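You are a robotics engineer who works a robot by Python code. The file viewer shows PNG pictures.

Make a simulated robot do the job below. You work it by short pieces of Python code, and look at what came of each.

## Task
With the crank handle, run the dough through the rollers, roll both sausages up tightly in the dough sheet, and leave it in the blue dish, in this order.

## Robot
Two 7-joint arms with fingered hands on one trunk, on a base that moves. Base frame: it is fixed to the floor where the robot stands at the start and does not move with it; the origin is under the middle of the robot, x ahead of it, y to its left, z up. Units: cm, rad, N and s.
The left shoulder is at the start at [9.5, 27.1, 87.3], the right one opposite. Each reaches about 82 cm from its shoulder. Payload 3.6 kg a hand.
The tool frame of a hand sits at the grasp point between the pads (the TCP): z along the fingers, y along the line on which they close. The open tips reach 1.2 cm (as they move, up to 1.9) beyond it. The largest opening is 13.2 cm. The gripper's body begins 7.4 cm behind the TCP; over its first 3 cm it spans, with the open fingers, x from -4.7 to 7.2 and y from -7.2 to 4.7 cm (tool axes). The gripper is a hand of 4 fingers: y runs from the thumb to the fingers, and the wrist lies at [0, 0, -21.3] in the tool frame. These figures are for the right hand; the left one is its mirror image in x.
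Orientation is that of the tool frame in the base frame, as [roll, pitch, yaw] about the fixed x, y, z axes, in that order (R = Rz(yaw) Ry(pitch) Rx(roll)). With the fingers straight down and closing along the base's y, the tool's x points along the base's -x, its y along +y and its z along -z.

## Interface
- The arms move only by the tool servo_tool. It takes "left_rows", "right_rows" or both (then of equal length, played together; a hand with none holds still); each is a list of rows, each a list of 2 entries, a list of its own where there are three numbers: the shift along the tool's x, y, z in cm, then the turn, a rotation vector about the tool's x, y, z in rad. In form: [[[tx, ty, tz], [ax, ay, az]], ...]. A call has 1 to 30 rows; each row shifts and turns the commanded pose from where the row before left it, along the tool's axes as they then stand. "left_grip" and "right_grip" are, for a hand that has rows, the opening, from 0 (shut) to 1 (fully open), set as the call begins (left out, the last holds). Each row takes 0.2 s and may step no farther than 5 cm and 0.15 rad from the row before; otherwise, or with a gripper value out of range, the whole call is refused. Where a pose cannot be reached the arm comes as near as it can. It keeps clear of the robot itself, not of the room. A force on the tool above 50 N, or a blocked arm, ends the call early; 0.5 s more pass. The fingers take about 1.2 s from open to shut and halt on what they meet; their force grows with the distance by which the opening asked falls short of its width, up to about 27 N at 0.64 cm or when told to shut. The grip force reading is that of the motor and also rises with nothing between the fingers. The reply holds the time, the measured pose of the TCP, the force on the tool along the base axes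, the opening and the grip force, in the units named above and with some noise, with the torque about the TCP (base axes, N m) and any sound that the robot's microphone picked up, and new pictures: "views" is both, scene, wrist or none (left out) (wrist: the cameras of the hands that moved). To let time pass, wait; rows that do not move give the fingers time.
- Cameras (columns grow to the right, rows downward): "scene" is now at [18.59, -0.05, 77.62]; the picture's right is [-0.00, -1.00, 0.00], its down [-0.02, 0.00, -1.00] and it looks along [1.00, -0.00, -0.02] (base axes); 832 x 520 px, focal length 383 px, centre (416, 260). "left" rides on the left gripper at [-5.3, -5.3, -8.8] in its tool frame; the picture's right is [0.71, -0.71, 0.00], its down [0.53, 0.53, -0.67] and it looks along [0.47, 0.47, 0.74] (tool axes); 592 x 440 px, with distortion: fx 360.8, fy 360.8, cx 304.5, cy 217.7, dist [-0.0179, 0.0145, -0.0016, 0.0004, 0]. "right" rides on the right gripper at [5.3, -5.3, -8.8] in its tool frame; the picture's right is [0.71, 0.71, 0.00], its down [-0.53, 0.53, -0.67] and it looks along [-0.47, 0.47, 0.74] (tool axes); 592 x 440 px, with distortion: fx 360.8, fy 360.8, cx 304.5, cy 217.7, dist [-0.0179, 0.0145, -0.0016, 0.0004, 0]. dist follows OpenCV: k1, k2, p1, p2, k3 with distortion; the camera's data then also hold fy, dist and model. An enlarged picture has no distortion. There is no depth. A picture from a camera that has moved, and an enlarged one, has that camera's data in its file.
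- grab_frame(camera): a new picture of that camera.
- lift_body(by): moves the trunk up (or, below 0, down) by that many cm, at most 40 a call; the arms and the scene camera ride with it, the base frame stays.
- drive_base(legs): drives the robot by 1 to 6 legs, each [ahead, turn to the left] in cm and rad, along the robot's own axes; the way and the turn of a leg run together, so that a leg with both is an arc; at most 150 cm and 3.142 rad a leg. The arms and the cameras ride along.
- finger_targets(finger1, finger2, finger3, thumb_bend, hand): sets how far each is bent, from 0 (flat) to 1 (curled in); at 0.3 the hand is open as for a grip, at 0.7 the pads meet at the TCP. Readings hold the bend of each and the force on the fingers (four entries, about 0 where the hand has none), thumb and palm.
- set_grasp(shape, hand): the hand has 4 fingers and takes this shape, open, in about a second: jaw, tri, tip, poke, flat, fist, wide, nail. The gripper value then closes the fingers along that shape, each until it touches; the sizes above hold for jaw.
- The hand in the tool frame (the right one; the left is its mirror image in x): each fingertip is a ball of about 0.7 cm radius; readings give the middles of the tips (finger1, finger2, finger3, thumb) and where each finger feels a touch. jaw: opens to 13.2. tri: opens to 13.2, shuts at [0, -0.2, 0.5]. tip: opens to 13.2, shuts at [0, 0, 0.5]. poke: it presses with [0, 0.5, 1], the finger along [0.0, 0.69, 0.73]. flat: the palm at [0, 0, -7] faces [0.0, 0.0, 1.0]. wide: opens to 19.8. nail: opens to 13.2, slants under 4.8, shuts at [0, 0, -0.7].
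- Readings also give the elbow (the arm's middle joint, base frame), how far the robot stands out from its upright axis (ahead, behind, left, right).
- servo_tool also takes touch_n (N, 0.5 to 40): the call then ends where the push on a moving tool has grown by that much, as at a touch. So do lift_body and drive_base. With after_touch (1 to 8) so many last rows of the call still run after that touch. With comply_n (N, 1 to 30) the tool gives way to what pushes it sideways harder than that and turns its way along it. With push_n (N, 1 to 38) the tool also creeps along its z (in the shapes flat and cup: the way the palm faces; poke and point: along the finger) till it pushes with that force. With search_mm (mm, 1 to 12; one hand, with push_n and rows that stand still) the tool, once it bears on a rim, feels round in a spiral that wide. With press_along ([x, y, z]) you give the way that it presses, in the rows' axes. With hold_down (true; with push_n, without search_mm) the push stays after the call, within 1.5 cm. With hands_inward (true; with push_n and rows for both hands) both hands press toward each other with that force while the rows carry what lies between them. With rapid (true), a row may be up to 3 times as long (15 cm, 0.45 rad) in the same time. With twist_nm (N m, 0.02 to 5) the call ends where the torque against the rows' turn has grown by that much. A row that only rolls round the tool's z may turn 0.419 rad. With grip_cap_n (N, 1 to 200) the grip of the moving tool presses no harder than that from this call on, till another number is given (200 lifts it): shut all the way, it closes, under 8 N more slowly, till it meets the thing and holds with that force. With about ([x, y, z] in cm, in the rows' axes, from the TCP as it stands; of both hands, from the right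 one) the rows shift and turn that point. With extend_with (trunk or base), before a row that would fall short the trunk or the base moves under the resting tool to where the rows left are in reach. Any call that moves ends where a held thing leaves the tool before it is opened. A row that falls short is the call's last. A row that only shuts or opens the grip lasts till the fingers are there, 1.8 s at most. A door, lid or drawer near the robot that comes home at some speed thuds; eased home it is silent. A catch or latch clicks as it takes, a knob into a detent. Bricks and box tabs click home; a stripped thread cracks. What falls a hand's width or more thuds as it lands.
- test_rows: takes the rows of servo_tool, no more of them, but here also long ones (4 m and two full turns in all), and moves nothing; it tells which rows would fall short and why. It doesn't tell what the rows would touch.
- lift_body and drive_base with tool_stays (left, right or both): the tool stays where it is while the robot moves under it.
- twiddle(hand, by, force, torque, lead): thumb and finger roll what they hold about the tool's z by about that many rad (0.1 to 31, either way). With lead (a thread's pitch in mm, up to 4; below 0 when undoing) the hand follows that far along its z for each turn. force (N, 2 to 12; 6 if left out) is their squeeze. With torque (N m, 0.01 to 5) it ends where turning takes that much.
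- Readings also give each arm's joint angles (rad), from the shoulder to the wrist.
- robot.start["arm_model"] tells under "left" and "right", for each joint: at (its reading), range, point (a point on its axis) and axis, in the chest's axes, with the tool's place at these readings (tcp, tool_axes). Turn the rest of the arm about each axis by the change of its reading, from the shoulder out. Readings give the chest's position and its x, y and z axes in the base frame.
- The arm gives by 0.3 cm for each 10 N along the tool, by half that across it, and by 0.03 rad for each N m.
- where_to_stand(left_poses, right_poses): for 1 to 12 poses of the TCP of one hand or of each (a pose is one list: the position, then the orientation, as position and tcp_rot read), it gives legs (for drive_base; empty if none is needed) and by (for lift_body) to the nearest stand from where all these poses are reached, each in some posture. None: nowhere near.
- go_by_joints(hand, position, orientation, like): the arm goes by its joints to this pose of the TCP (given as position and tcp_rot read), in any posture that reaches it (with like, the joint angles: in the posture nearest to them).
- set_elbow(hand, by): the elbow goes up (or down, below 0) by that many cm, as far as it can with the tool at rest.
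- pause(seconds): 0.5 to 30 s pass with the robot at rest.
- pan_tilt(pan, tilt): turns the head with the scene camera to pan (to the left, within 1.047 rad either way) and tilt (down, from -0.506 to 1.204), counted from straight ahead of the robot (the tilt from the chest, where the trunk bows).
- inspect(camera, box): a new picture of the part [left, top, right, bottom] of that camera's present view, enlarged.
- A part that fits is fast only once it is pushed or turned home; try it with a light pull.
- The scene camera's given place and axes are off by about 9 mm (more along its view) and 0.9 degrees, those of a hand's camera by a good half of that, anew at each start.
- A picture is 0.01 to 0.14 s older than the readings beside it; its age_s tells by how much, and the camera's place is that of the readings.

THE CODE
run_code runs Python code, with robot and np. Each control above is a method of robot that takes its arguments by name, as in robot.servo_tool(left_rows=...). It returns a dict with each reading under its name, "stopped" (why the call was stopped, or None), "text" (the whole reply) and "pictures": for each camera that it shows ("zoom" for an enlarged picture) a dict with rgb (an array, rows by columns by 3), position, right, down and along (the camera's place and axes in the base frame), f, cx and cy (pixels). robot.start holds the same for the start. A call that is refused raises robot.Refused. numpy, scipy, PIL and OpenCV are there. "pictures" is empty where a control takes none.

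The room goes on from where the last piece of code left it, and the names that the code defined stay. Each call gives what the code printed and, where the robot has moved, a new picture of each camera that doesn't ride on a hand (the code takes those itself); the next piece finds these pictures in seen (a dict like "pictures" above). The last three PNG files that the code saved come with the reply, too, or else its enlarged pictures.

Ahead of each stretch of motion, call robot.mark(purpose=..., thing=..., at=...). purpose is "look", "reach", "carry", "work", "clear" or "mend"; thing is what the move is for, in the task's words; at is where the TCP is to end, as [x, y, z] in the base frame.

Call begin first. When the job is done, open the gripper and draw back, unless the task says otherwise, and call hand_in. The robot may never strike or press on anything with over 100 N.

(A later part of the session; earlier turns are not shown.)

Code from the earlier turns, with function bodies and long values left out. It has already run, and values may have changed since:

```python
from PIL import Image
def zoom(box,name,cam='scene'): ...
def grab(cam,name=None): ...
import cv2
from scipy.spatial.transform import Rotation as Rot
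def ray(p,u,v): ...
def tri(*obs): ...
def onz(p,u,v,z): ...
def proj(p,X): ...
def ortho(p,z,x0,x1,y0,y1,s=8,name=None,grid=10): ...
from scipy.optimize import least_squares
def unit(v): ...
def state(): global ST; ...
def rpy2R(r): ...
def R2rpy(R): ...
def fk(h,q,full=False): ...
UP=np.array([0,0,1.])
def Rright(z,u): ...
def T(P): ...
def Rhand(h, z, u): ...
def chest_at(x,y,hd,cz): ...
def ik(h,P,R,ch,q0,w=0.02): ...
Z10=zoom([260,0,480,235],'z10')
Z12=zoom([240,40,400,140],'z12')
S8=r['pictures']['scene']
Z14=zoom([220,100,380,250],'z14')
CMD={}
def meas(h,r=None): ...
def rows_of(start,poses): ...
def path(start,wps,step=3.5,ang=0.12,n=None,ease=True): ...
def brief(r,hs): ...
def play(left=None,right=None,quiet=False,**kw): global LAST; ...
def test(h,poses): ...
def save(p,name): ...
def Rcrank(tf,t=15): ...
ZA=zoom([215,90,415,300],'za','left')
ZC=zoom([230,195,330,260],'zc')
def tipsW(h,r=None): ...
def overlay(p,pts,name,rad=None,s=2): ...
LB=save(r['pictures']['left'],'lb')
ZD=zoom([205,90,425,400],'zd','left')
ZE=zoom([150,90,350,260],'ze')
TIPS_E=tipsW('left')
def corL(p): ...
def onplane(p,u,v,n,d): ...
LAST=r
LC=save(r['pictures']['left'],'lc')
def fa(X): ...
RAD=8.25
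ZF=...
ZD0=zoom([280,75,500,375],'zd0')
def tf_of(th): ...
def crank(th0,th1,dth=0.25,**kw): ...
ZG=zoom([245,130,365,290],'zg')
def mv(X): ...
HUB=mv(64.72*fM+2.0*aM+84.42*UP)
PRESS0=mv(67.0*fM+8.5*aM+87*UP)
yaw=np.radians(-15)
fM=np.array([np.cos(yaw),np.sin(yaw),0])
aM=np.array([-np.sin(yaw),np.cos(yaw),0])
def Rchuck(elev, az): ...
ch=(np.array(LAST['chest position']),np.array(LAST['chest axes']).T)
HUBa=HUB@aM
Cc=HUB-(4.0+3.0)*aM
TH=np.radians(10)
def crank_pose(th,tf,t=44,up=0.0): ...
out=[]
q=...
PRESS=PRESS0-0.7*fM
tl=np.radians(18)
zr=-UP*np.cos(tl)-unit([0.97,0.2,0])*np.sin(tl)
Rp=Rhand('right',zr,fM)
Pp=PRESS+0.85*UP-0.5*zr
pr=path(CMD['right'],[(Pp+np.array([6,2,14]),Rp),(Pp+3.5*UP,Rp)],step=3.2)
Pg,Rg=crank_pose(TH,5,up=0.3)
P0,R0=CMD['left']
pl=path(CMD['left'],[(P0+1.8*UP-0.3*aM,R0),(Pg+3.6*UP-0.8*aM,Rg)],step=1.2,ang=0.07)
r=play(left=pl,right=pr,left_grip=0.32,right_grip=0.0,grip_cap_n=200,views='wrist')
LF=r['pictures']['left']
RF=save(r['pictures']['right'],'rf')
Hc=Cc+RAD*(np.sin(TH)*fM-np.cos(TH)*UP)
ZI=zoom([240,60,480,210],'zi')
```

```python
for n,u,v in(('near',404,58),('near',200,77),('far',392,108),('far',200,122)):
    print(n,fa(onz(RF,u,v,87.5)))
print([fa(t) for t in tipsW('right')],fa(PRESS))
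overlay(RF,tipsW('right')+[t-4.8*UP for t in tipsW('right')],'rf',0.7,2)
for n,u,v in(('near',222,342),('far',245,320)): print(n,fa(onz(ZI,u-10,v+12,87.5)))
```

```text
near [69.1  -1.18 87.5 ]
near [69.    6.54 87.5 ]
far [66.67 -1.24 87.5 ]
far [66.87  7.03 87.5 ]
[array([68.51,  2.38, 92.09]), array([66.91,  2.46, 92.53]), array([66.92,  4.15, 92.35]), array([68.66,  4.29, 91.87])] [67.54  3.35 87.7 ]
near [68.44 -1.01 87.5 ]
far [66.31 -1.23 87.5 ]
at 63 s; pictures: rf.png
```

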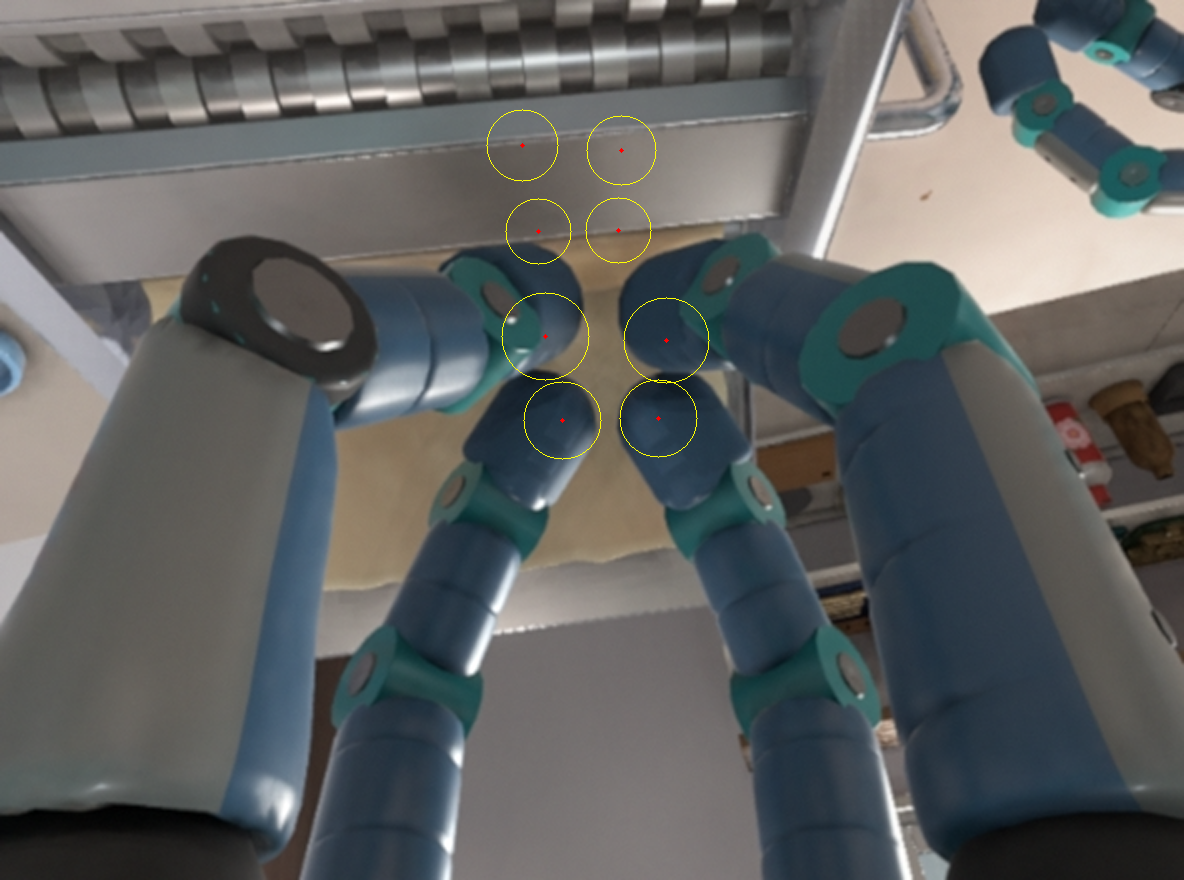

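```python
robot.mark(purpose='work',thing='rollers (hold the machine down)',at=[66.0,-14.2,88.8])
P,R=meas('right');CMD['right']=(P,R)
r=play(right=path(CMD['right'],[(P-0.5*fM-2.8*UP,R),(P-0.5*fM-4.6*UP,R)],step=1.0),touch_n=4)
print([fa(t) for t in tipsW('right')])
if r['stopped']:
    r=play(right=[CMD['right']]*6,push_n=26,hold_down=True,press_along=[float(x) for x in CMD['right'][1].T@(-UP)],views='wrist')
    print(r['text']);save(r['pictures']['right'],'rf')
```

```text
right P [66.05, -14.11, 89.03] F [0.4, -0.7, 0.4] Tq [-0.01, 0.0, 0.03] w 0.01 gf 27.5 ff [0.0, 0.0, 0.0, 0.1, 0.0, 0.0] q [1.995, 0.148, -1.984, 1.061, 2.018, -0.904, 0.59] err [0. 0. 0.] 0.0
STOPPED stopped in row 6 (right hand): the force on the tool changed by as much as was asked; the commanded pose now lies on the row's line, as far along as the tool got
[array([67.66,  3.08, 88.39]), array([66.9 ,  3.07, 88.58]), array([66.92,  3.72, 88.54]), array([67.58,  3.75, 88.41])]
right P [65.98, -14.3, 88.9] F [4.9, 0.3, 25.3] Tq [-0.01, -0.08, -0.02] w 0.01 gf 27.0 ff [0.1, 0.1, 0.0, 0.0, 0.0, 0.0] q [1.988, 0.147, -1.983, 1.059, 2.002, -0.892, 0.6] err [0. 0. 0.] 0.0
time_s: 67.2
left_position: [62.24, -28.45, 80.37]
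left_tcp_rot: [2.599, -0.586, 2.219]
left_contact_force: [-0.1, -0.1, -0.4]
left_mean force: [-0.38, -0.09, 0.03]
left_torque: [-0.01, -0.01, -0.04]
left_grip_width: 4.29
left_grip_force: 0.1
left_shape: jaw
left_bend: [0.57, 0.57, 0.57, 0.57]
left_finger forces: [0.0, 0.0, 0.0, 0.1, 0.0, 0.0]
left_fingertips: [[-2.87, 0.05, 0.54], [-0.02, 2.84, 0.5], [2.77, 0.01, 0.52], [-0.07, -2.82, 0.52]]
left_joint angles: [1.422, 0.768, -1.894, 0.867, -0.223, 1.087, 0.391]
left_elbow: [84.67, -49.54, 108.87]
right_position: [65.98, -14.3, 88.9]
right_tcp_rot: [2.831, 0.094, -1.088]
right_contact_force: [4.9, 0.3, 25.3]
right_mean force: [3.51, 0.62, 18.65]
right_still pressing with: 26
right_torque: [-0.01, -0.08, -0.02]
right_grip_width: 0.01
right_grip_force: 27.0
right_shape: jaw
right_bend: [0.71, 0.7, 0.7, 0.71]
right_finger forces: [0.1, 0.1, 0.0, 0.0, 0.0, 0.0]
right_fingertips: [[0.37, -0.05, 0.43], [-0.04, 0.51, 0.63], [-0.5, 0.05, 0.58], [-0.06, -0.46, 0.52]]
right_joint angles: [1.988, 0.147, -1.983, 1.059, 2.002, -0.892, 0.6]
right_elbow: [89.74, 7.42, 120.16]
right joints allow a turn about the tool's z of: [0.524, -3.665]
trunk travel left (down, up): [-38.0, 29.6]
robot x, y, heading: [121.4, -12.58, 3.046]
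stands out: [63.4, 25.4, 47.6, 35.3]
chest position: [120.92, -12.59, 110.36]
chest axes: [[-0.9944, 0.0956, -0.0453], [-0.0958, -0.9954, 0.0003], [-0.0451, 0.0047, 0.999]]
head pan, tilt: [0.0, 0.55]
at 67 s; pictures: scene, rf.png
```

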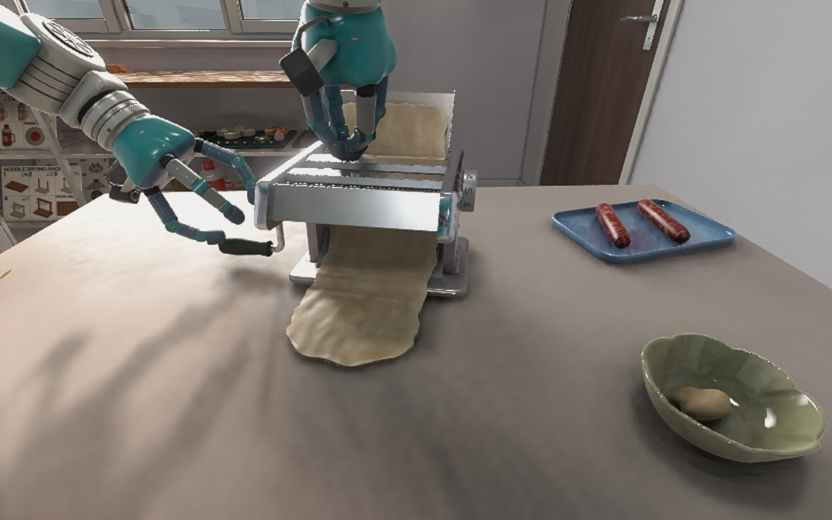

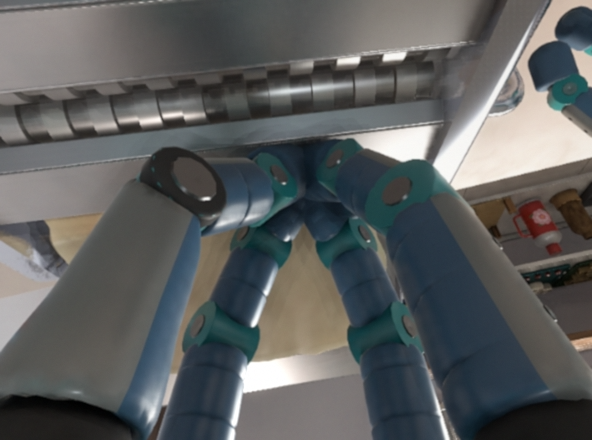

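```python
robot.mark(purpose='reach',thing='crank handle',at=[float(x) for x in crank_pose(TH,5)[0]])
TH=np.radians(11.5)
Cc=Cc+0.03*fM
CMD['left']=meas('left')
r=play(left=path(CMD['left'],[crank_pose(TH,5,up=0.35)],step=1.0),touch_n=6)
if not r['stopped']:
    r=play(left=path(CMD['left'],[crank_pose(TH,5,up=-0.1)],n=2),left_grip=0.25,touch_n=6)
    LG0=grab('left','lg0')
```

```text
left P [62.58, -27.69, 77.02] F [0.6, -0.6, 0.5] Tq [-0.01, -0.03, 0.0] w 4.29 gf 0.1 ff [0.1, 0.0, 0.0, 0.1, 0.0, 0.0] q [1.358, 0.705, -1.878, 0.798, -0.225, 1.065, 0.36] err [-0.06 -0.04 -0.02] 0.005
left P [62.64, -27.68, 76.46] F [0.0, -0.4, -0.5] Tq [-0.01, -0.02, -0.01] w 3.15 gf 0.1 ff [0.0, 0.0, 0.1, 0.1, 0.0, 0.0] q [1.347, 0.696, -1.874, 0.78, -0.225, 1.072, 0.353] err [ 0.   -0.03 -0.13] 0.005
at 71 s; pictures: scene, lg0.png
```

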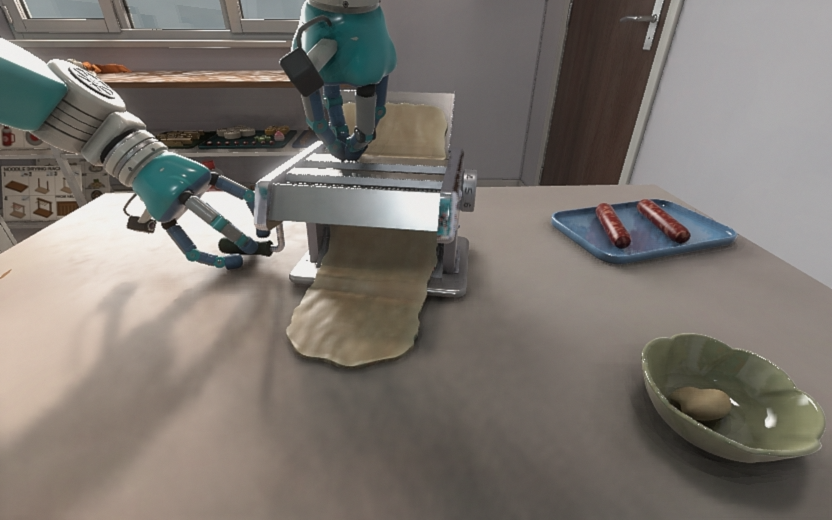

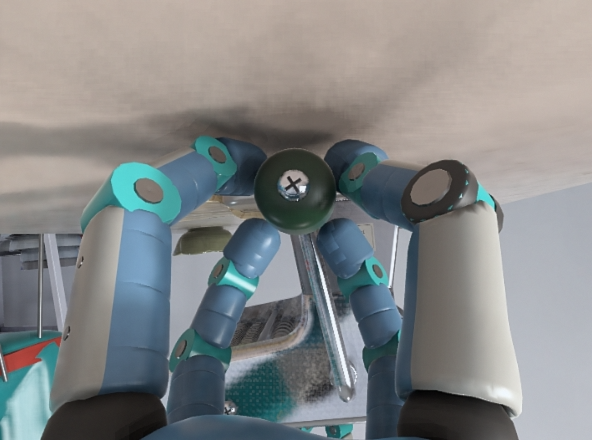

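```python
UPO=-0.1
r=play(left=[CMD['left']]*2,left_grip=0.0,grip_cap_n=200)
print(r['left_fingertips'],r.get('left_touch'),r.get('right_still pressing with'),r['right_contact_force'])
ZD2=zoom([280,75,500,375],'zd2')
robot.mark(purpose='work',thing='crank handle',at=[float(x) for x in crank_pose(1.57,9)[0]])
LOG=[]
def crank(th1,dth=0.25,**kw):
    global TH
    n=max(1,int(np.ceil(abs(th1-TH)/dth)))
    ths=np.linspace(TH,th1,n+1)[1:]
    r=play(left=[crank_pose(t,tf_of(t),up=UPO) for t in ths]+[crank_pose(th1,tf_of(th1),up=UPO)]*kw.pop('still',0),**kw)
    P,R=meas('left');d=P+0.5*R[:,2]-Cc
    th=np.arctan2(d@fM,-d[2]);th+=2*np.pi*np.round((th1-th)/(2*np.pi))
    TH=th if r['stopped'] else th1
    F=np.array(r['left_contact_force']);tan=np.cos(th)*fM+np.sin(th)*UP;rad=np.sin(th)*fM-np.cos(th)*UP
    print('theta',round(np.degrees(th)),'F tan,rad,ax',np.array([F@tan,F@rad,F@aM]),'tips',r['left_fingertips'],'right',r['right_position'],r['right_contact_force'],r.get('right_still pressing with'),[k for k in r if 'sound' in k])
    return r
r=crank(0.8,dth=0.1,touch_n=22,views='wrist')
save(r['pictures']['left'],'lg1')
ZD3=zoom([280,75,500,375],'zd3')
def diff(a,b,name='diff'): Image.fromarray(np.stack([a['rgb'].mean(2),b['rgb'].mean(2),b['rgb'].mean(2)],-1).astype('u1')).save(name+'.png')
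diff(ZD2,ZD3)
```

```text
left P [62.48, -27.57, 76.66] F [-0.7, -0.1, 0.3] Tq [0.36, -0.03, -0.03] w 2.06 gf 24.6 ff [17.7, 17.6, 19.4, 0.0, 17.1, 0.0] q [1.347, 0.696, -1.873, 0.778, -0.223, 1.072, 0.351] err [-0.16  0.08  0.07] 0.009
[[-1.82, 0.04, 0.58], [0.02, 1.4, 0.52], [1.51, 0.0, 0.51], [0.0, -1.9, 0.43]] [[-1.54, -0.11, 0.39], [0.29, 1.17, 1.12], [1.4, 0.31, 1.19], [-0.23, -1.63, 0.39]] 26 [5.1, 0.5, 25.4]
left P [66.61, -28.47, 78.89] F [-6.8, 5.3, -5.1] Tq [0.33, -0.14, -0.11] w 2.06 gf 26.9 ff [26.4, 14.7, 20.2, 0.1, 32.0, 0.0] q [1.403, 0.925, -1.885, 1.215, -0.26, 0.841, 0.361] err [-0.17  0.29 -0.04] 0.013
theta 44 F tan,rad,ax [-9.26 -1.84  3.36] tips [[-1.64, -0.02, 0.53], [-0.01, 0.62, 0.13], [0.96, 0.02, 0.22], [0.02, -2.18, 0.53]] right [65.97, -14.3, 88.89] [7.4, 1.1, 25.9] 26 []
at 74 s; pictures: scene, lg1.png, zd3.png, diff.png
```

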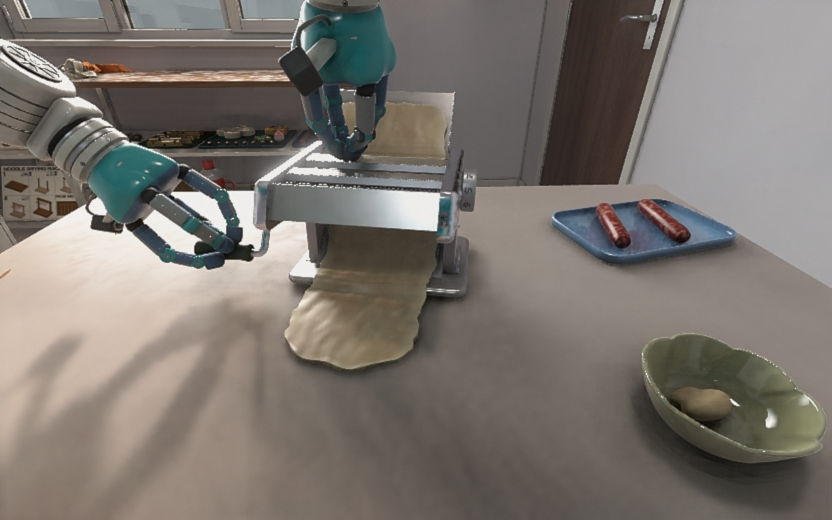

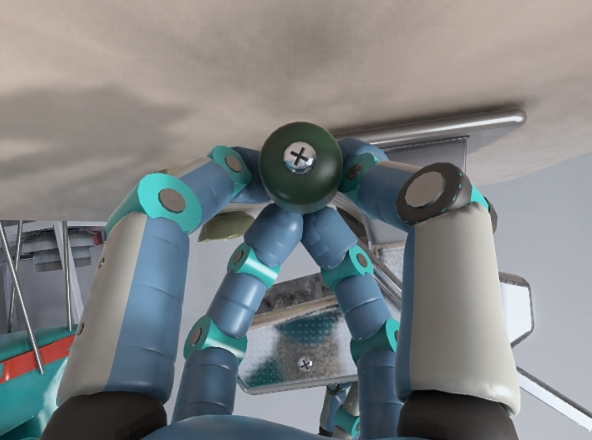

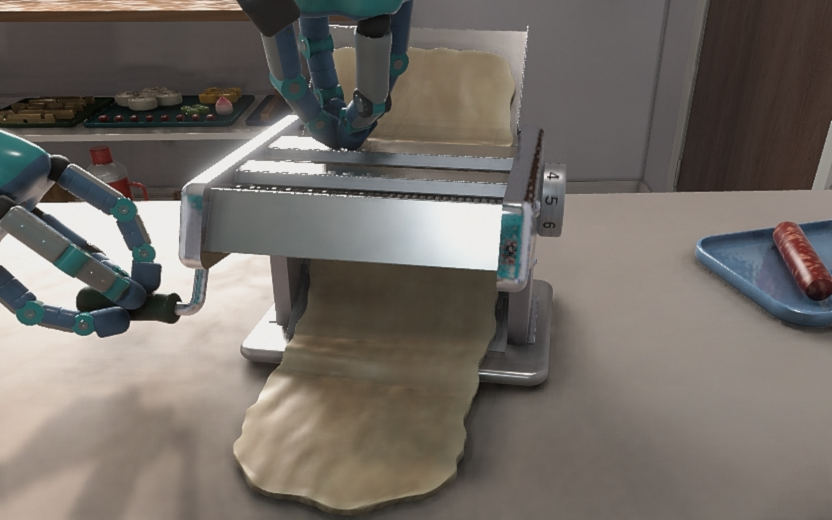

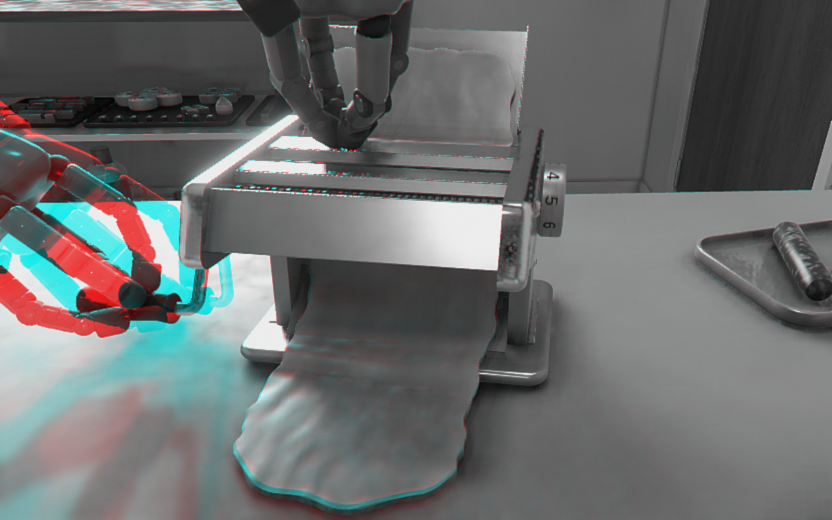

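```python
r=robot.finger_targets(finger1=0.655,finger2=0.645,finger3=0.645,thumb_bend=0.655,hand='left');LAST=r
brief(r,['left']);print(r['left_fingertips'],r['left_bend'],r.get('right_still pressing with'))
grab('left','lg1');
```

```text
left P [66.65, -28.63, 78.82] F [-4.8, 4.7, -5.5] Tq [0.08, 0.01, -0.15] w 1.37 gf 11.2 ff [7.7, 0.0, 0.1, 0.0, 14.8, 0.0] q [1.408, 0.927, -1.892, 1.222, -0.267, 0.836, 0.367] err [-0.13  0.13 -0.11] 0.004
[[-1.78, -0.08, 0.57], [0.01, 1.64, 0.23], [1.82, -0.02, 0.19], [0.0, -2.26, 0.63]] [0.63, 0.65, 0.65, 0.62] 26
at 76 s; pictures: scene, lg1.png
```

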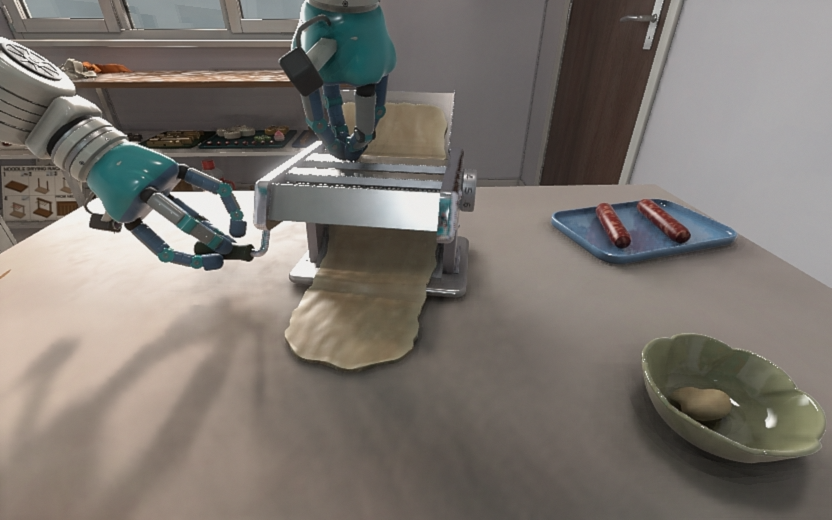

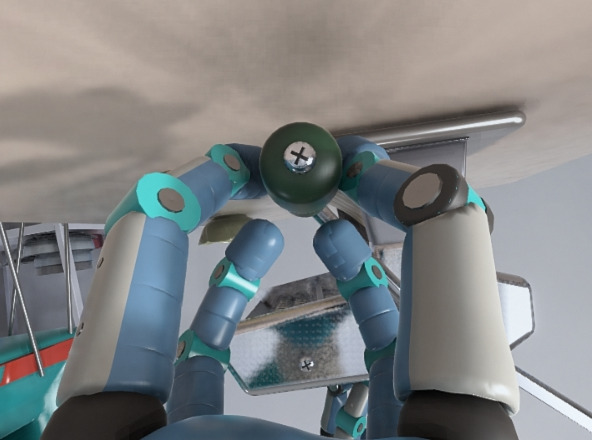

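```python
r=robot.finger_targets(finger1=0.68,finger2=0.668,finger3=0.668,thumb_bend=0.68,hand='left');LAST=r
brief(r,['left']);print(r['left_fingertips'],r['left_bend'])
r=crank(1.75,dth=0.16,views='wrist')
save(r['pictures']['left'],'lg1')
```

```text
left P [66.69, -28.78, 78.83] F [-4.8, 2.2, -2.5] Tq [0.04, -0.08, -0.08] w 1.3 gf 15.2 ff [12.1, 0.0, 0.1, 0.1, 18.4, 0.0] q [1.41, 0.929, -1.892, 1.222, -0.267, 0.838, 0.368] err [-0.09 -0.02 -0.1 ] 0.002
[[-1.85, 0.1, 0.83], [0.04, 1.4, 0.64], [1.35, -0.04, 0.53], [0.02, -2.26, 0.89]] [0.62, 0.66, 0.66, 0.65]
left P [68.84, -29.22, 82.74] F [0.0, 0.8, 1.0] Tq [-0.01, -0.01, -0.01] w 0.0 gf 0.1 ff [0.0, 0.0, 0.0, 0.0, 0.0, 0.0] q [1.499, 1.051, -1.916, 1.415, -0.302, 0.794, 0.442] err [0. 0. 0.] 0.0
STOPPED stopped in row 5 (left hand): the held thing left the tool; the commanded pose is now the measured one
theta 76 F tan,rad,ax [ 0.92 -0.45  0.77] tips [[-1.05, 0.15, 0.55], [0.04, 1.4, 0.64], [1.35, -0.04, 0.53], [0.04, -0.25, 0.13]] right [65.97, -14.31, 88.89] [4.1, 0.5, 25.6] 26 []
at 78 s; pictures: scene, lg1.png
```

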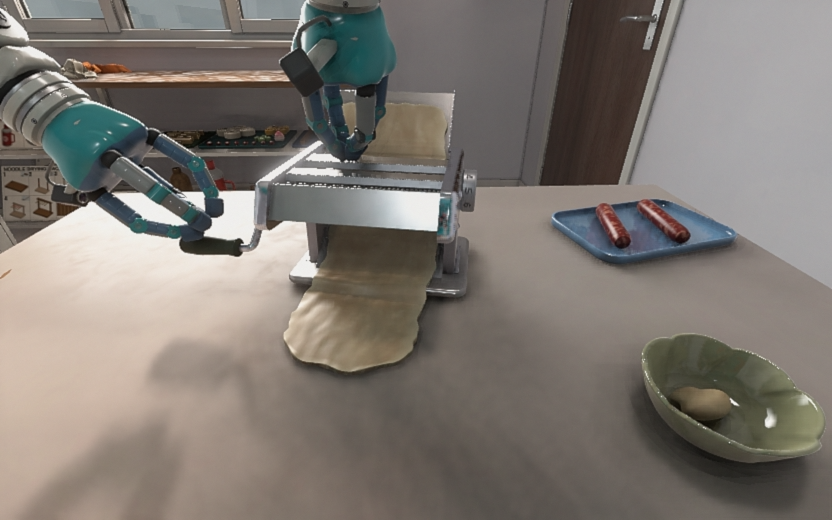

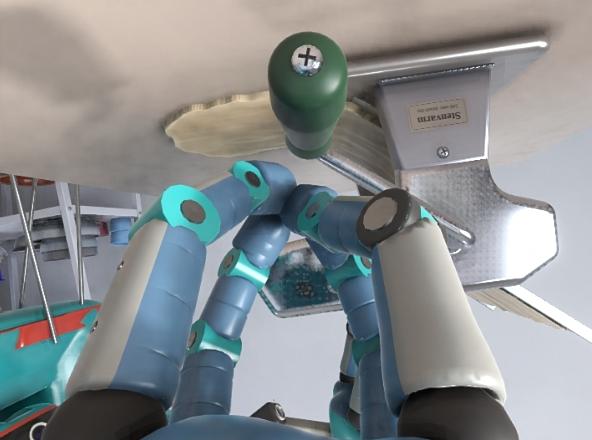

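```python
LH=corL(r['pictures']['left'])
X=onplane(LH,307,58,aM,HUBa-10.85);d=X-HUB
print(fa(X),'r',np.hypot(d@fM,d[2]),'theta',np.degrees(np.arctan2(d@fM,-d[2])))
ZJ=zoom([160,190,290,290],'zj')
print('hub',fa(onplane(LH,462,240,aM,HUBa)),fa(HUB))
# finger joints from wrist pictures (finger1, plane y=-0.78)
def intool(p,u,v,y=-0.78):
    K=np.array([[360.8,0,304.5],[0,360.8,217.7],[0,0,1]])
    x_,y_=cv2.undistortPoints(np.array([[[u,v]]],float),K,np.array([-0.0179,0.0145,-0.0016,0.0004,0]))[0,0]
    ri=unit([0.71,-0.71,0]);dn=unit([0.53,0.53,-0.67]);al=unit([0.47,0.47,0.74])
    o=np.array([-5.3,-5.3,-8.8])+0.16*ri-0.26*dn;w=al+x_*ri+y_*dn
    return o+w*(y-o[1])/w[1]
for b,k1,k2 in((0.3,(73,171),(85,75)),(0.5,(98,176),(166,122)),(0.57,(128,183),(198,142)),(0.63,(171,201),(232,162)),(0.68,(193,213),(252,178))):
    print(b,intool(None,*k1),intool(None,*k2))
print(LAST['left_fingertips'],LAST['left_joint angles'])
```

```text
[ 73.27 -14.    79.43] r 8.856035462827498 theta 55.72377533466021
hub [65.7  -3.15 84.62] [65.96 -3.15 84.42]
0.3 [-5.61 -0.78 -4.02] [-6.48 -0.78 -1.72]
0.5 [-5.3  -0.78 -3.84] [-4.85 -0.78 -1.36]
0.57 [-4.86 -0.78 -3.62] [-4.05 -0.78 -1.24]
0.63 [-4.08 -0.78 -3.43] [-3.1  -0.78 -1.05]
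0.68 [-3.6  -0.78 -3.38] [-2.45 -0.78 -1.09]
[[-1.05, 0.15, 0.55], [0.04, 1.4, 0.64], [1.35, -0.04, 0.53], [0.04, -0.25, 0.13]] [1.499, 1.051, -1.916, 1.415, -0.302, 0.794, 0.442]
at 78 s; pictures: zj.png
```

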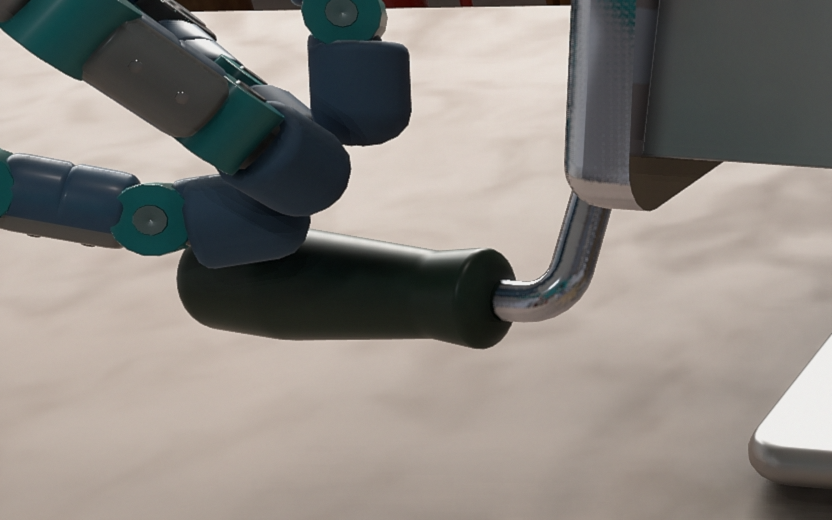

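```python
overlay(ZJ,tipsW('left'),'zj',0.7,1)
def corS(p,dr=0.3,dd=-0.3):
    p=dict(p);p['position']=np.array(p['position'])-dr*np.array(p['right'])-dd*np.array(p['down']);return p
for c in(ZJ,corS(ZJ)):
    X,e=tri((c,183,276),(LH,307,58));print('screw',fa(X),e)
    X,e=tri((c,500,297),(LH,311,138));print('root',fa(X),e)
ZK=zoom([250,10,570,300],'zk','left')
lf=corL(LF)
print('hub',[fa(x) for x in(tri((lf,333.5,303.5),(LH,462,240))[0],onplane(lf,333.5,303.5,aM,HUBa+0.5),onplane(LH,462,240,aM,HUBa+0.5))])
print('screw at 11deg',fa(onplane(lf,275.5,52,aM,-14)))
print('leg screw',tri((lf,337,213),(LH,444,153)),fa(tri((lf,337,213),(LH,444,153))[0]))
```

```text
screw [ 73.07 -13.9   79.61] [0.28, 0.28]
root [72.82 -7.1  79.56] [0.32, 0.32]
screw [ 73.22 -14.04  79.52] [0.09, 0.09]
root [72.95 -7.31 79.47] [0.13, 0.13]
hub [array([66.1 , -3.95, 84.47]), array([66.06, -2.65, 84.58]), array([65.48, -2.65, 84.65])]
screw at 11deg [ 67.61 -14.    76.26]
leg screw (array([ 62.62, -18.65,  79.61]), [0.06, 0.06]) [65.32 -1.8  79.61]
at 78 s; pictures: zj.png, zk.png
```

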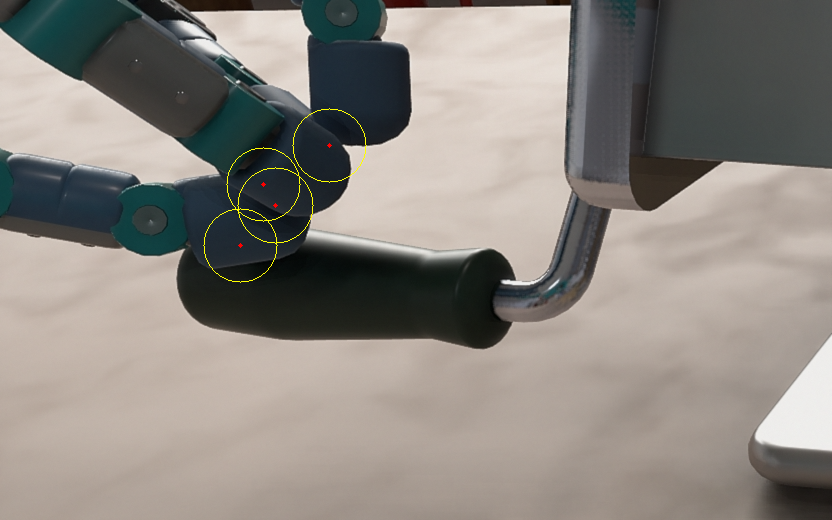

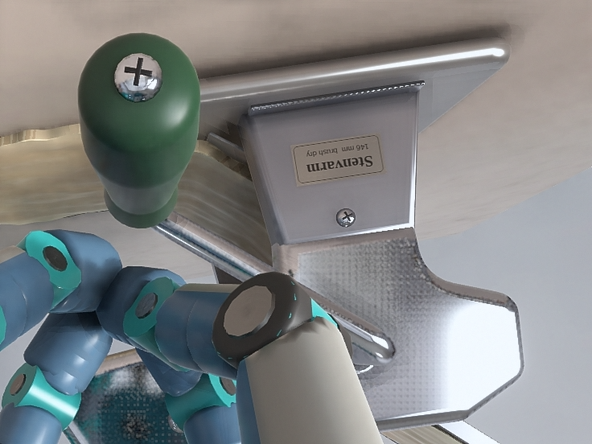

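```python
def cor(p,e):
    p=dict(p);B=np.stack([p['right'],p['down'],p['along']],1)
    p['position']=np.array(p['position'])+B@e[:3];B=B@Rot.from_rotvec(e[3:]).as_matrix()
    p['right'],p['down'],p['along']=B.T;return p
LHr=r['pictures']['left']
# (picture, cam, machine pose index, angle index, feature, u, v, sigma px)
OB=[(ZA,'L',0,0,'screw',268,37,1.5),(ZA,'L',0,0,'hub',320,362,2),(LB,'L',0,0,'screw',296,52,1.2),(ZD,'L',0,0,'hub',331,343,2),(LC,'L',0,0,'screw',304,93,1.2),(LC,'L',0,0,'hub',334.3,372.5,1.2),
(ZC,'S',0,0,'root',521,224,6),(ZF,'S',0,0,'root',458,353,4),(Z14,'S',0,0,'root',392,423,3),
(LF,'L',1,1,'screw',274.5,50,1.5),(LF,'L',1,1,'hub',333.5,303.5,1.2),(ZG,'S',1,1,'root',306,380,3),
(ZK,'L',1,2,'screw',138,73,2),(ZK,'L',1,2,'hub',358,353,5),(ZJ,'S',1,2,'root',502,298,5),(ZJ,'S',1,2,'end',186,277,8),(ZC,'S',0,0,'end',165,181,8),
(ZA,'L',0,0,'footl',225,212,2),(ZD,'L',0,0,'footl',227,165,2),(LC,'L',0,0,'footl',269,217,1.5),(ZK,'L',1,0,'footl',248,112,2),
(ZA,'L',0,0,'footr',345,186,2),(ZD,'L',0,0,'footr',354,137,2),(LC,'L',0,0,'footr',369.5,201,1.5),(ZK,'L',1,0,'footr',421,84,2),(LF,'L',1,0,'footr',390.5,131,2),
(LC,'L',0,0,'ls',331,281,1.5),(LF,'L',1,0,'ls',337,213,1),(ZK,'L',1,0,'ls',346,217,1.5),(ZG,'S',1,0,'footl',428,421,8),(ZC,'S',0,0,'footl',738,350,12)]
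def feat(x,mi,ai,n):
    yw=x[12+3*mi];H=np.array([x[13+3*mi],x[14+3*mi],x[18]]);f=np.array([np.cos(yw),np.sin(yw),0]);a=np.array([-np.sin(yw),np.cos(yw),0])
    th=x[20+ai];c=H+x[19]*(np.sin(th)*f-np.cos(th)*UP)
    return dict(hub=H,root=c+x[23]*a,screw=c+(x[23]+x[24])*a,end=c+(x[23]+x[24]+0.35)*a,footl=H+x[25]*f+x[27]*a+x[28]*UP,footr=H+x[26]*f+x[27]*a+x[28]*UP,ls=H+x[29]*f+x[30]*a+x[31]*UP)[n]
x0=np.r_[np.zeros(12),np.radians(-19.5),61.7,-19.7,np.radians(-15),62.9,-20.1,84.5,8.4,0,0.2,0.95,-4,-6.8,2,-4.5,0.7,-9.5,-0.7,1.3,-4.9]
TIPO=[(LC,[[-3.29,0,0.57],[-0.04,3.35,0.5],[3.39,-0.02,0.52]],[(220,144),(237,255),(361,255)])]
def res(x):
    o=[]
    for p,c,mi,ai,n,u,v,s in OB:
        o+=list((proj(cor(p,x[:6] if c=='L' else x[6:12]),feat(x,mi,ai,n))-[u,v])/s)
    # fingertips: as seen with the first correction
    for p,tp,uv in TIPO:
        B=np.stack([p['right'],p['down'],p['along']],1);Bt=np.stack([unit([0.71,-0.71,0]),unit([0.53,0.53,-0.67]),unit([0.47,0.47,0.74])],1)
        for t,w in zip(tp,uv):
            X=p['position']+B@(Bt.T@(np.array(t)-[-5.3,-5.3,-8.8]));o+=list((proj(cor(p,x[:6]),X)-w)/3)
    for X,w in zip(TIPS_E[:1],[(296,313)]): o+=list((proj(cor(ZE,x[6:12]),X)-w)/4)
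    o+=list(x[:3]/0.3)+list(x[3:6]/0.006)+list(x[6:9]/[0.4,0.4,0.8])+list(x[9:12]/0.009)+[(x[15]-x[12]-np.radians(4.6))/0.008]
    return np.array(o)
s=least_squares(res,x0,loss='soft_l1');x=s.x;XF=x
sd=np.sqrt(np.diag(np.linalg.inv(s.jac.T@s.jac)))
print('L',x[:3],np.degrees(x[3:6]),'S',x[6:9],np.degrees(x[9:12]))
print('yaw',np.degrees(x[[12,15]]),np.degrees(sd[15]),'hub',x[16:19],sd[16:19],'r',x[19],sd[19],'th',np.degrees(x[20:23]),'ax',x[23:25],'foot z',x[18]+x[28])
print(np.round(s.fun,1))
```

```text
L [ 0.41 -0.18 -0.77] [ 0.08 -0.69 -0.32] S [-0.1   0.53 -0.23] [ 0.03  0.   -0.01]
yaw [-18.35 -13.68] 0.6006119901267746 hub [ 63.03 -19.98  84.71] [0.11 0.21 0.12] r 8.705196044237976 0.12041698988945627 th [-0.64  8.11 51.38] ax [-4.38 -7.  ] foot z 75.06156563460814
[-0.8 -0.3 -0.1 -0.7  0.1 -0.3  0.2  0.2 -0.1 -0.2  0.7  0.6 -0.  -0.9  0.5 -0.1  0.2 -0.1  0.   0.1 -0.9 -0.5  0.  -0.1  0.2  0.3 -0.7  0.1 -0.4
  0.8  1.   0.2  0.6 -0.   0.   0.7 -0.2  0.3  0.6  0.6  0.2 -1.7 -0.2  0.5 -0.3  0.3  0.4  0.4  0.3 -0.2 -0.1 -0.4 -0.5 -0.3  0.3  0.1 -0.   0.1
 -0.7  1.  -0.9  1.2  0.4  1.   0.2 -1.3 -0.7 -0.9 -0.8 -0.5  1.4 -0.6 -2.6  0.2 -2.  -0.9 -0.3  1.3 -0.3  0.1  0.  -0.   0.2]
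at 78 s; pictures: none, as the robot has not moved
```

```python
EL=XF[:6].copy();ES=XF[6:12].copy()
def corL(p): return cor(p,EL)
def corS(p): return cor(p,ES)
yaw=XF[15]; fM=np.array([np.cos(yaw),np.sin(yaw),0]); aM=np.array([-np.sin(yaw),np.cos(yaw),0])
HUB=np.array([63.0,-19.98,84.68]);RAD=8.65;HUBa=HUB@aM
def Rpush(tf,t=48):
    t=np.radians(t);tf=np.radians(tf)
    z=(-UP*np.cos(tf)-fM*np.sin(tf))*np.cos(t)+aM*np.sin(t)
    y=unit(aM-z*(z@aM));return np.stack([np.cross(y,z),y,z],1)
TIP=np.array([0,0,0.5])
def push_pose(th,out=0,tf=None,dz=0):
    R=Rpush(tf_of(th) if tf is None else tf)
    X=HUB-(4.35+3.7+out)*aM+RAD*(np.sin(th)*fM-np.cos(th)*UP)+dz*UP
    return X-R@TIP,R
ch=(np.array(LAST['chest position']),np.array(LAST['chest axes']).T)
q=np.array(LAST['left_joint angles']);out=[]
for a in np.arange(0,6.2,np.pi/8):
    q,e,m=ik('left',*push_pose(a),ch,q);out.append((round(float(e),1),round(float(m.min()),2),int(m.argmin())))
print(out)
robot.mark(purpose='mend',thing='crank handle (get one finger behind it)',at=[float(v) for v in push_pose(np.radians(36))[0]])
P0,R0=CMD['left']
Pw,Rw=push_pose(np.radians(62),out=6.5)
r=play(left=path(CMD['left'],[(P0-3.0*aM+0.5*UP,R0),(Pw,Rw)],step=2,ang=0.13))
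r=robot.set_grasp(shape='poke',hand='left');LAST=r
print(r['left_fingertips'],r['left_bend'],r.get('right_still pressing with'))
print([fa(t)-fa(HUB) for t in tipsW('left')])
grab('left','lg1');zoom([0,120,300,310],'zj');
```

```text
[(0.0, 0.6, 3), (0.0, 0.91, 3), (0.0, 1.04, 5), (0.0, 1.06, 5), (0.0, 1.05, 3), (0.0, 1.01, 3), (0.0, 1.04, 3), (0.0, 1.04, 5), (0.0, 1.02, 5), (0.0, 1.0, 5), (0.0, 0.84, 3), (0.0, 0.58, 3), (0.1, 0.17, 3), (0.6, 0.16, 3), (0.6, 0.16, 3), (0.1, 0.17, 3)]
left P [66.92, -36.34, 81.1] F [0.6, 0.3, 0.6] Tq [-0.01, -0.01, 0.01] w 0.0 gf 0.1 ff [0.2, 0.0, 0.0, 0.0, 0.0, 0.0] q [1.431, 1.051, -2.005, 1.169, -0.079, 1.007, 0.958] err [-0.02 -0.04  0.15] 0.005
[[-1.78, -0.01, -2.45], [-0.05, 1.71, -2.38], [1.72, -0.03, -2.4], [-0.06, 0.08, 0.51]] [0.76, 0.76, 0.76, 0.88] 26
[array([  9.62, -16.84,  -2.15]), array([  8.07, -15.64,  -0.69]), array([  6.15, -16.83,  -1.71]), array([  7.65, -14.59,  -3.81])]
at 82 s; pictures: scene, lg1.png, zj.png
```

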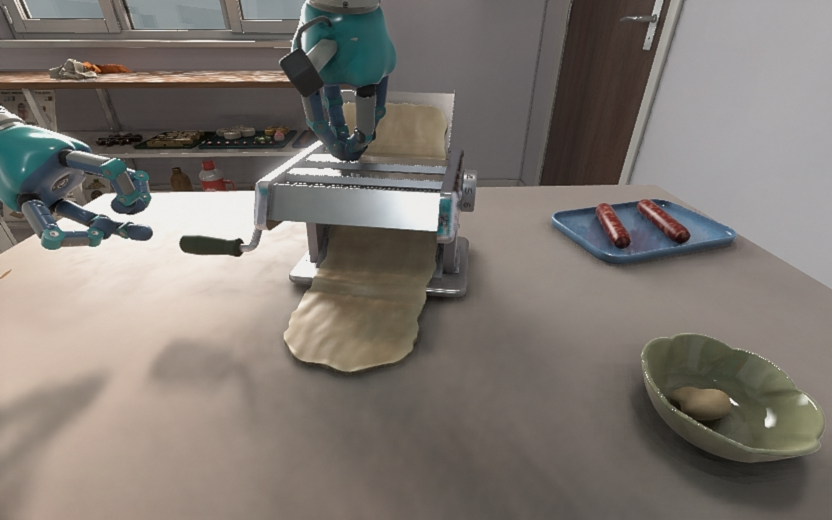

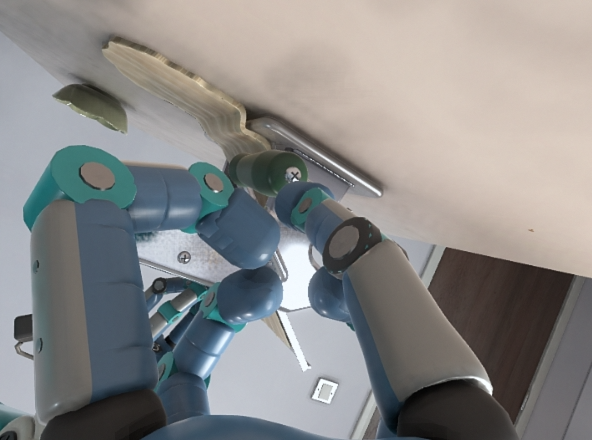

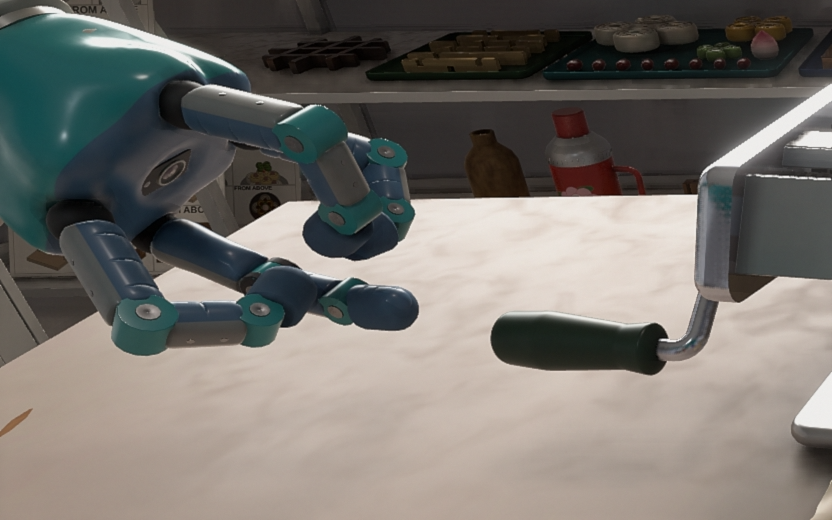

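```python
def tf_of(th): return 17+11*np.cos(th-np.radians(245))-(4.35)*np.exp(-(((th+np.pi)%(2*np.pi)-np.pi)/0.6)**2)
Ry=Rot.from_euler('z',np.radians(7)).as_matrix()
TIP=np.array([-0.05,0.06,0.51])
def push_pose(th,out=0,tf=None,dz=0):
    R=Ry@Rpush(tf_of(th) if tf is None else tf)
    X=HUB-(4.35+3.9+out)*aM+RAD*(np.sin(th)*fM-np.cos(th)*UP)+dz*UP
    return X-R@TIP,R
q=np.array(LAST['left_joint angles']);out=[]
for a in np.arange(0,6.2,np.pi/8):
    q,e,m=ik('left',*push_pose(a),ch,q);out.append((round(float(e),1),round(float(m.min()),2),int(m.argmin())))
print(out)
r=robot.finger_targets(finger1=0.48,finger3=0.48,hand='left');LAST=r
print(r['left_fingertips'],r['left_bend'],r.get('right_still pressing with'))
TH=np.radians(36)
r=play(left=path(CMD['left'],[push_pose(TH+0.05,out=4.8),push_pose(TH,out=3.6)],step=1.5),views='wrist')
print([fa(t)-fa(HUB) for t in tipsW('left')])
save(r['pictures']['left'],'lg1');zoom([60,160,300,310],'zj');
```

```text
[(0.0, 0.77, 3), (0.0, 1.02, 3), (0.0, 1.13, 2), (0.0, 1.08, 3), (0.0, 0.98, 3), (0.0, 0.94, 3), (0.0, 0.96, 3), (0.0, 1.04, 3), (0.0, 1.14, 5), (0.0, 1.13, 5), (0.0, 0.98, 3), (0.0, 0.78, 3), (0.0, 0.58, 3), (0.0, 0.44, 3), (0.0, 0.45, 3), (0.0, 0.57, 3)]
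[[-2.55, -0.03, -0.87], [-0.04, 1.9, -2.71], [2.49, -0.06, -0.82], [0.03, 0.0, 0.52]] [0.64, 0.77, 0.64, 0.91] 26
left P [64.88, -33.01, 78.13] F [-0.6, 0.6, 0.1] Tq [-0.02, 0.0, -0.02] w 2.7 gf 0.1 ff [0.1, 0.0, 0.0, 0.0, 0.0, 0.0] q [1.386, 0.951, -1.986, 1.114, -0.031, 0.894, 1.042] err [-0.19  0.1   0.15] 0.005
[array([  8.97, -11.31,  -7.35]), array([  5.37, -12.9 ,  -3.35]), array([  0.63, -12.36,  -6.5 ]), array([  4.79, -11.84,  -6.89])]
at 84 s; pictures: scene, lg1.png, zj.png
```

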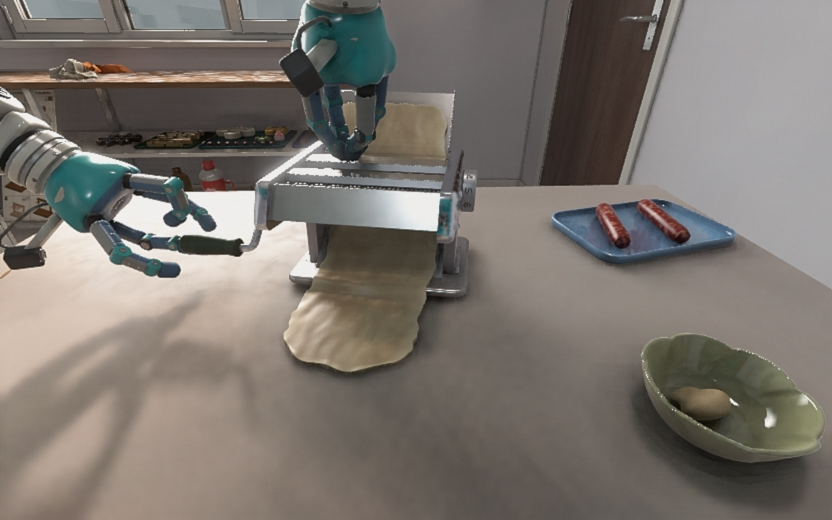

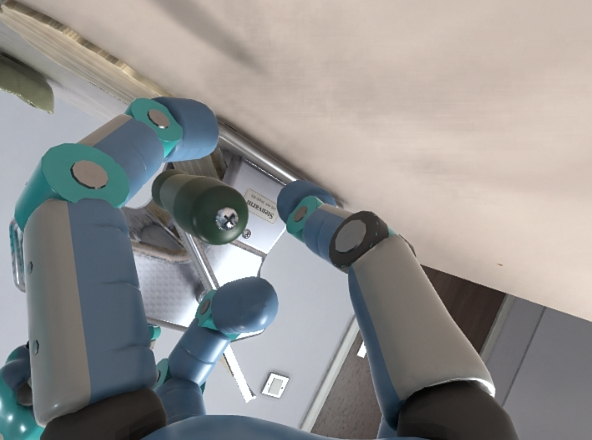

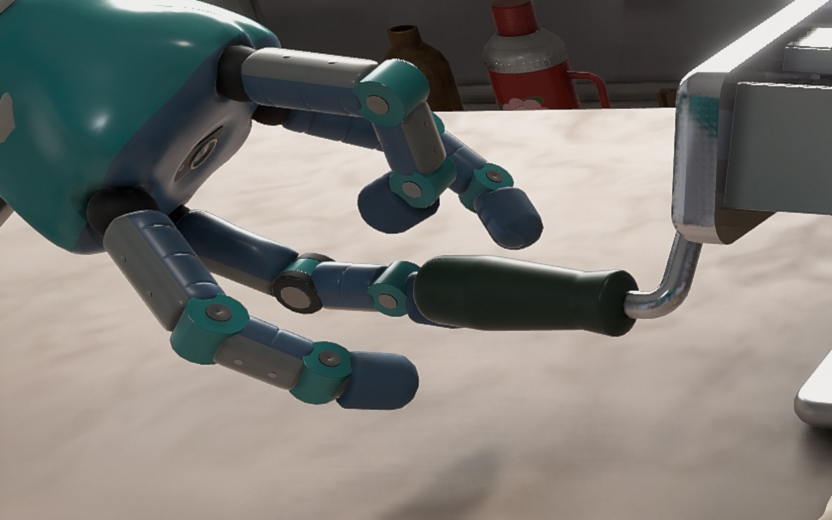

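```python
robot.mark(purpose='work',thing='crank handle',at=[float(v) for v in push_pose(np.pi/2)[0]])
def push(th1,dth=0.12,pre=None,**kw):
    global TH
    n=max(1,int(np.ceil(abs(th1-TH)/dth)))
    ths=np.linspace(TH,th1,n+1)[1:]
    r=play(left=(pre or [])+[push_pose(t,dz=DZ*np.sin(t)) for t in ths],**kw)
    d=tipsW('left')[3]-HUB
    th=np.arctan2(d@fM,-d[2]);th+=2*np.pi*np.round((th1-th)/(2*np.pi))
    TH=th if r['stopped'] else th1
    F=np.array(r['left_contact_force']);tan=np.cos(th)*fM+np.sin(th)*UP;rad=np.sin(th)*fM-np.cos(th)*UP
    print('thumb theta',round(np.degrees(th),1),'r',round(np.hypot(d@fM,d[2]),2),'F tan,rad,ax',np.array([F@tan,F@rad,F@aM]),'tips',r['left_fingertips'],'right',r['right_position'],r['right_contact_force'],r.get('right_still pressing with'),[k for k in r if 'sound' in k])
    return r
DZ=0.25
r=push(np.radians(88),dth=0.09,pre=path(CMD['left'],[push_pose(TH)],step=1.3),views='wrist')
save(r['pictures']['left'],'lg1');zoom([60,120,300,270],'zj');
```

```text
left P [68.99, -30.5, 84.69] F [-5.0, 0.5, -7.8] Tq [0.13, -0.04, -0.11] w 2.86 gf 3.8 ff [0.0, 0.0, 0.0, 0.0, 8.3, 0.1] q [1.599, 1.126, -2.072, 1.525, -0.056, 0.702, 1.134] err [-0.4  -0.04 -0.24] 0.002
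thumb theta 83.1 r 8.16 F tan,rad,ax [-8.34 -4.01 -0.7 ] tips [[-4.28, -0.04, 0.49], [-0.04, 1.9, -2.71], [4.27, 0.04, 0.48], [0.06, -0.6, 0.83]] right [65.96, -14.31, 88.89] [4.6, 2.0, 25.5] 26 []
at 88 s; pictures: scene, lg1.png, zj.png
```

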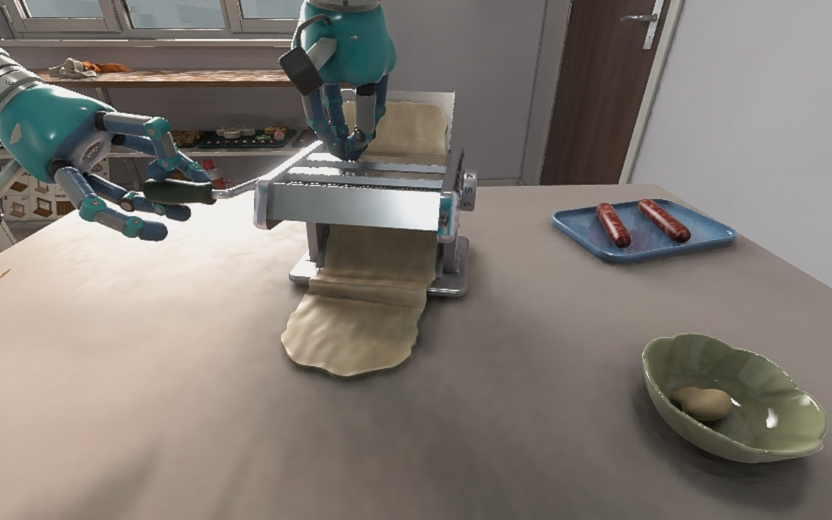

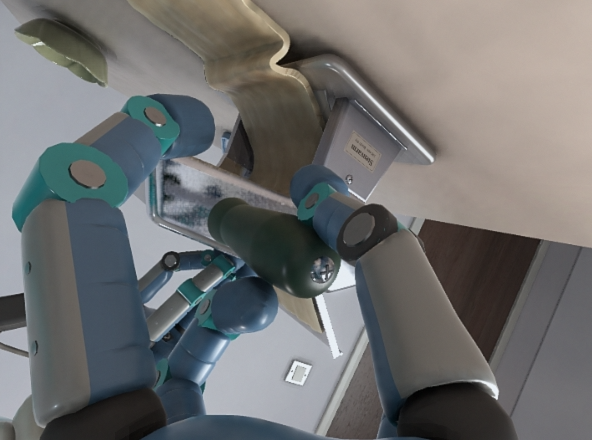

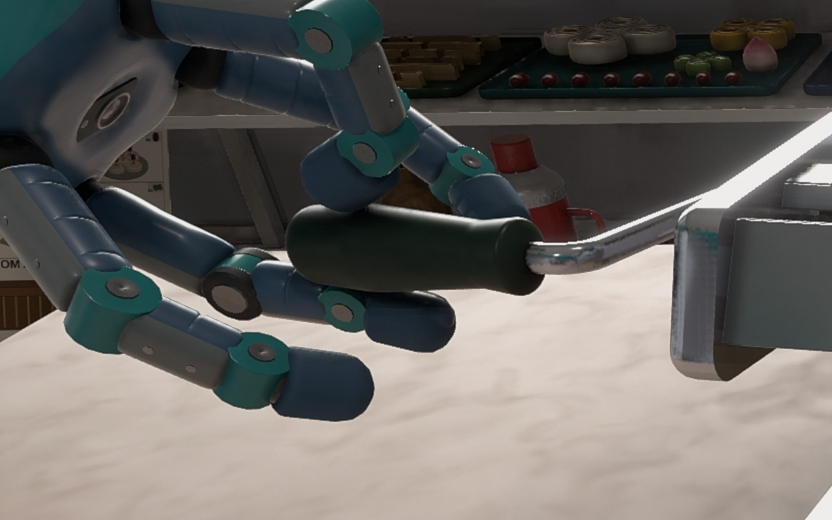

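```python
ZD4=zoom([280,75,500,385],'zd4')
ZL=zoom([150,0,350,150],'zl','left')
ZM=zoom([270,250,450,385],'zm')
```

```text
at 88 s; pictures: zd4.png, zl.png, zm.png
```

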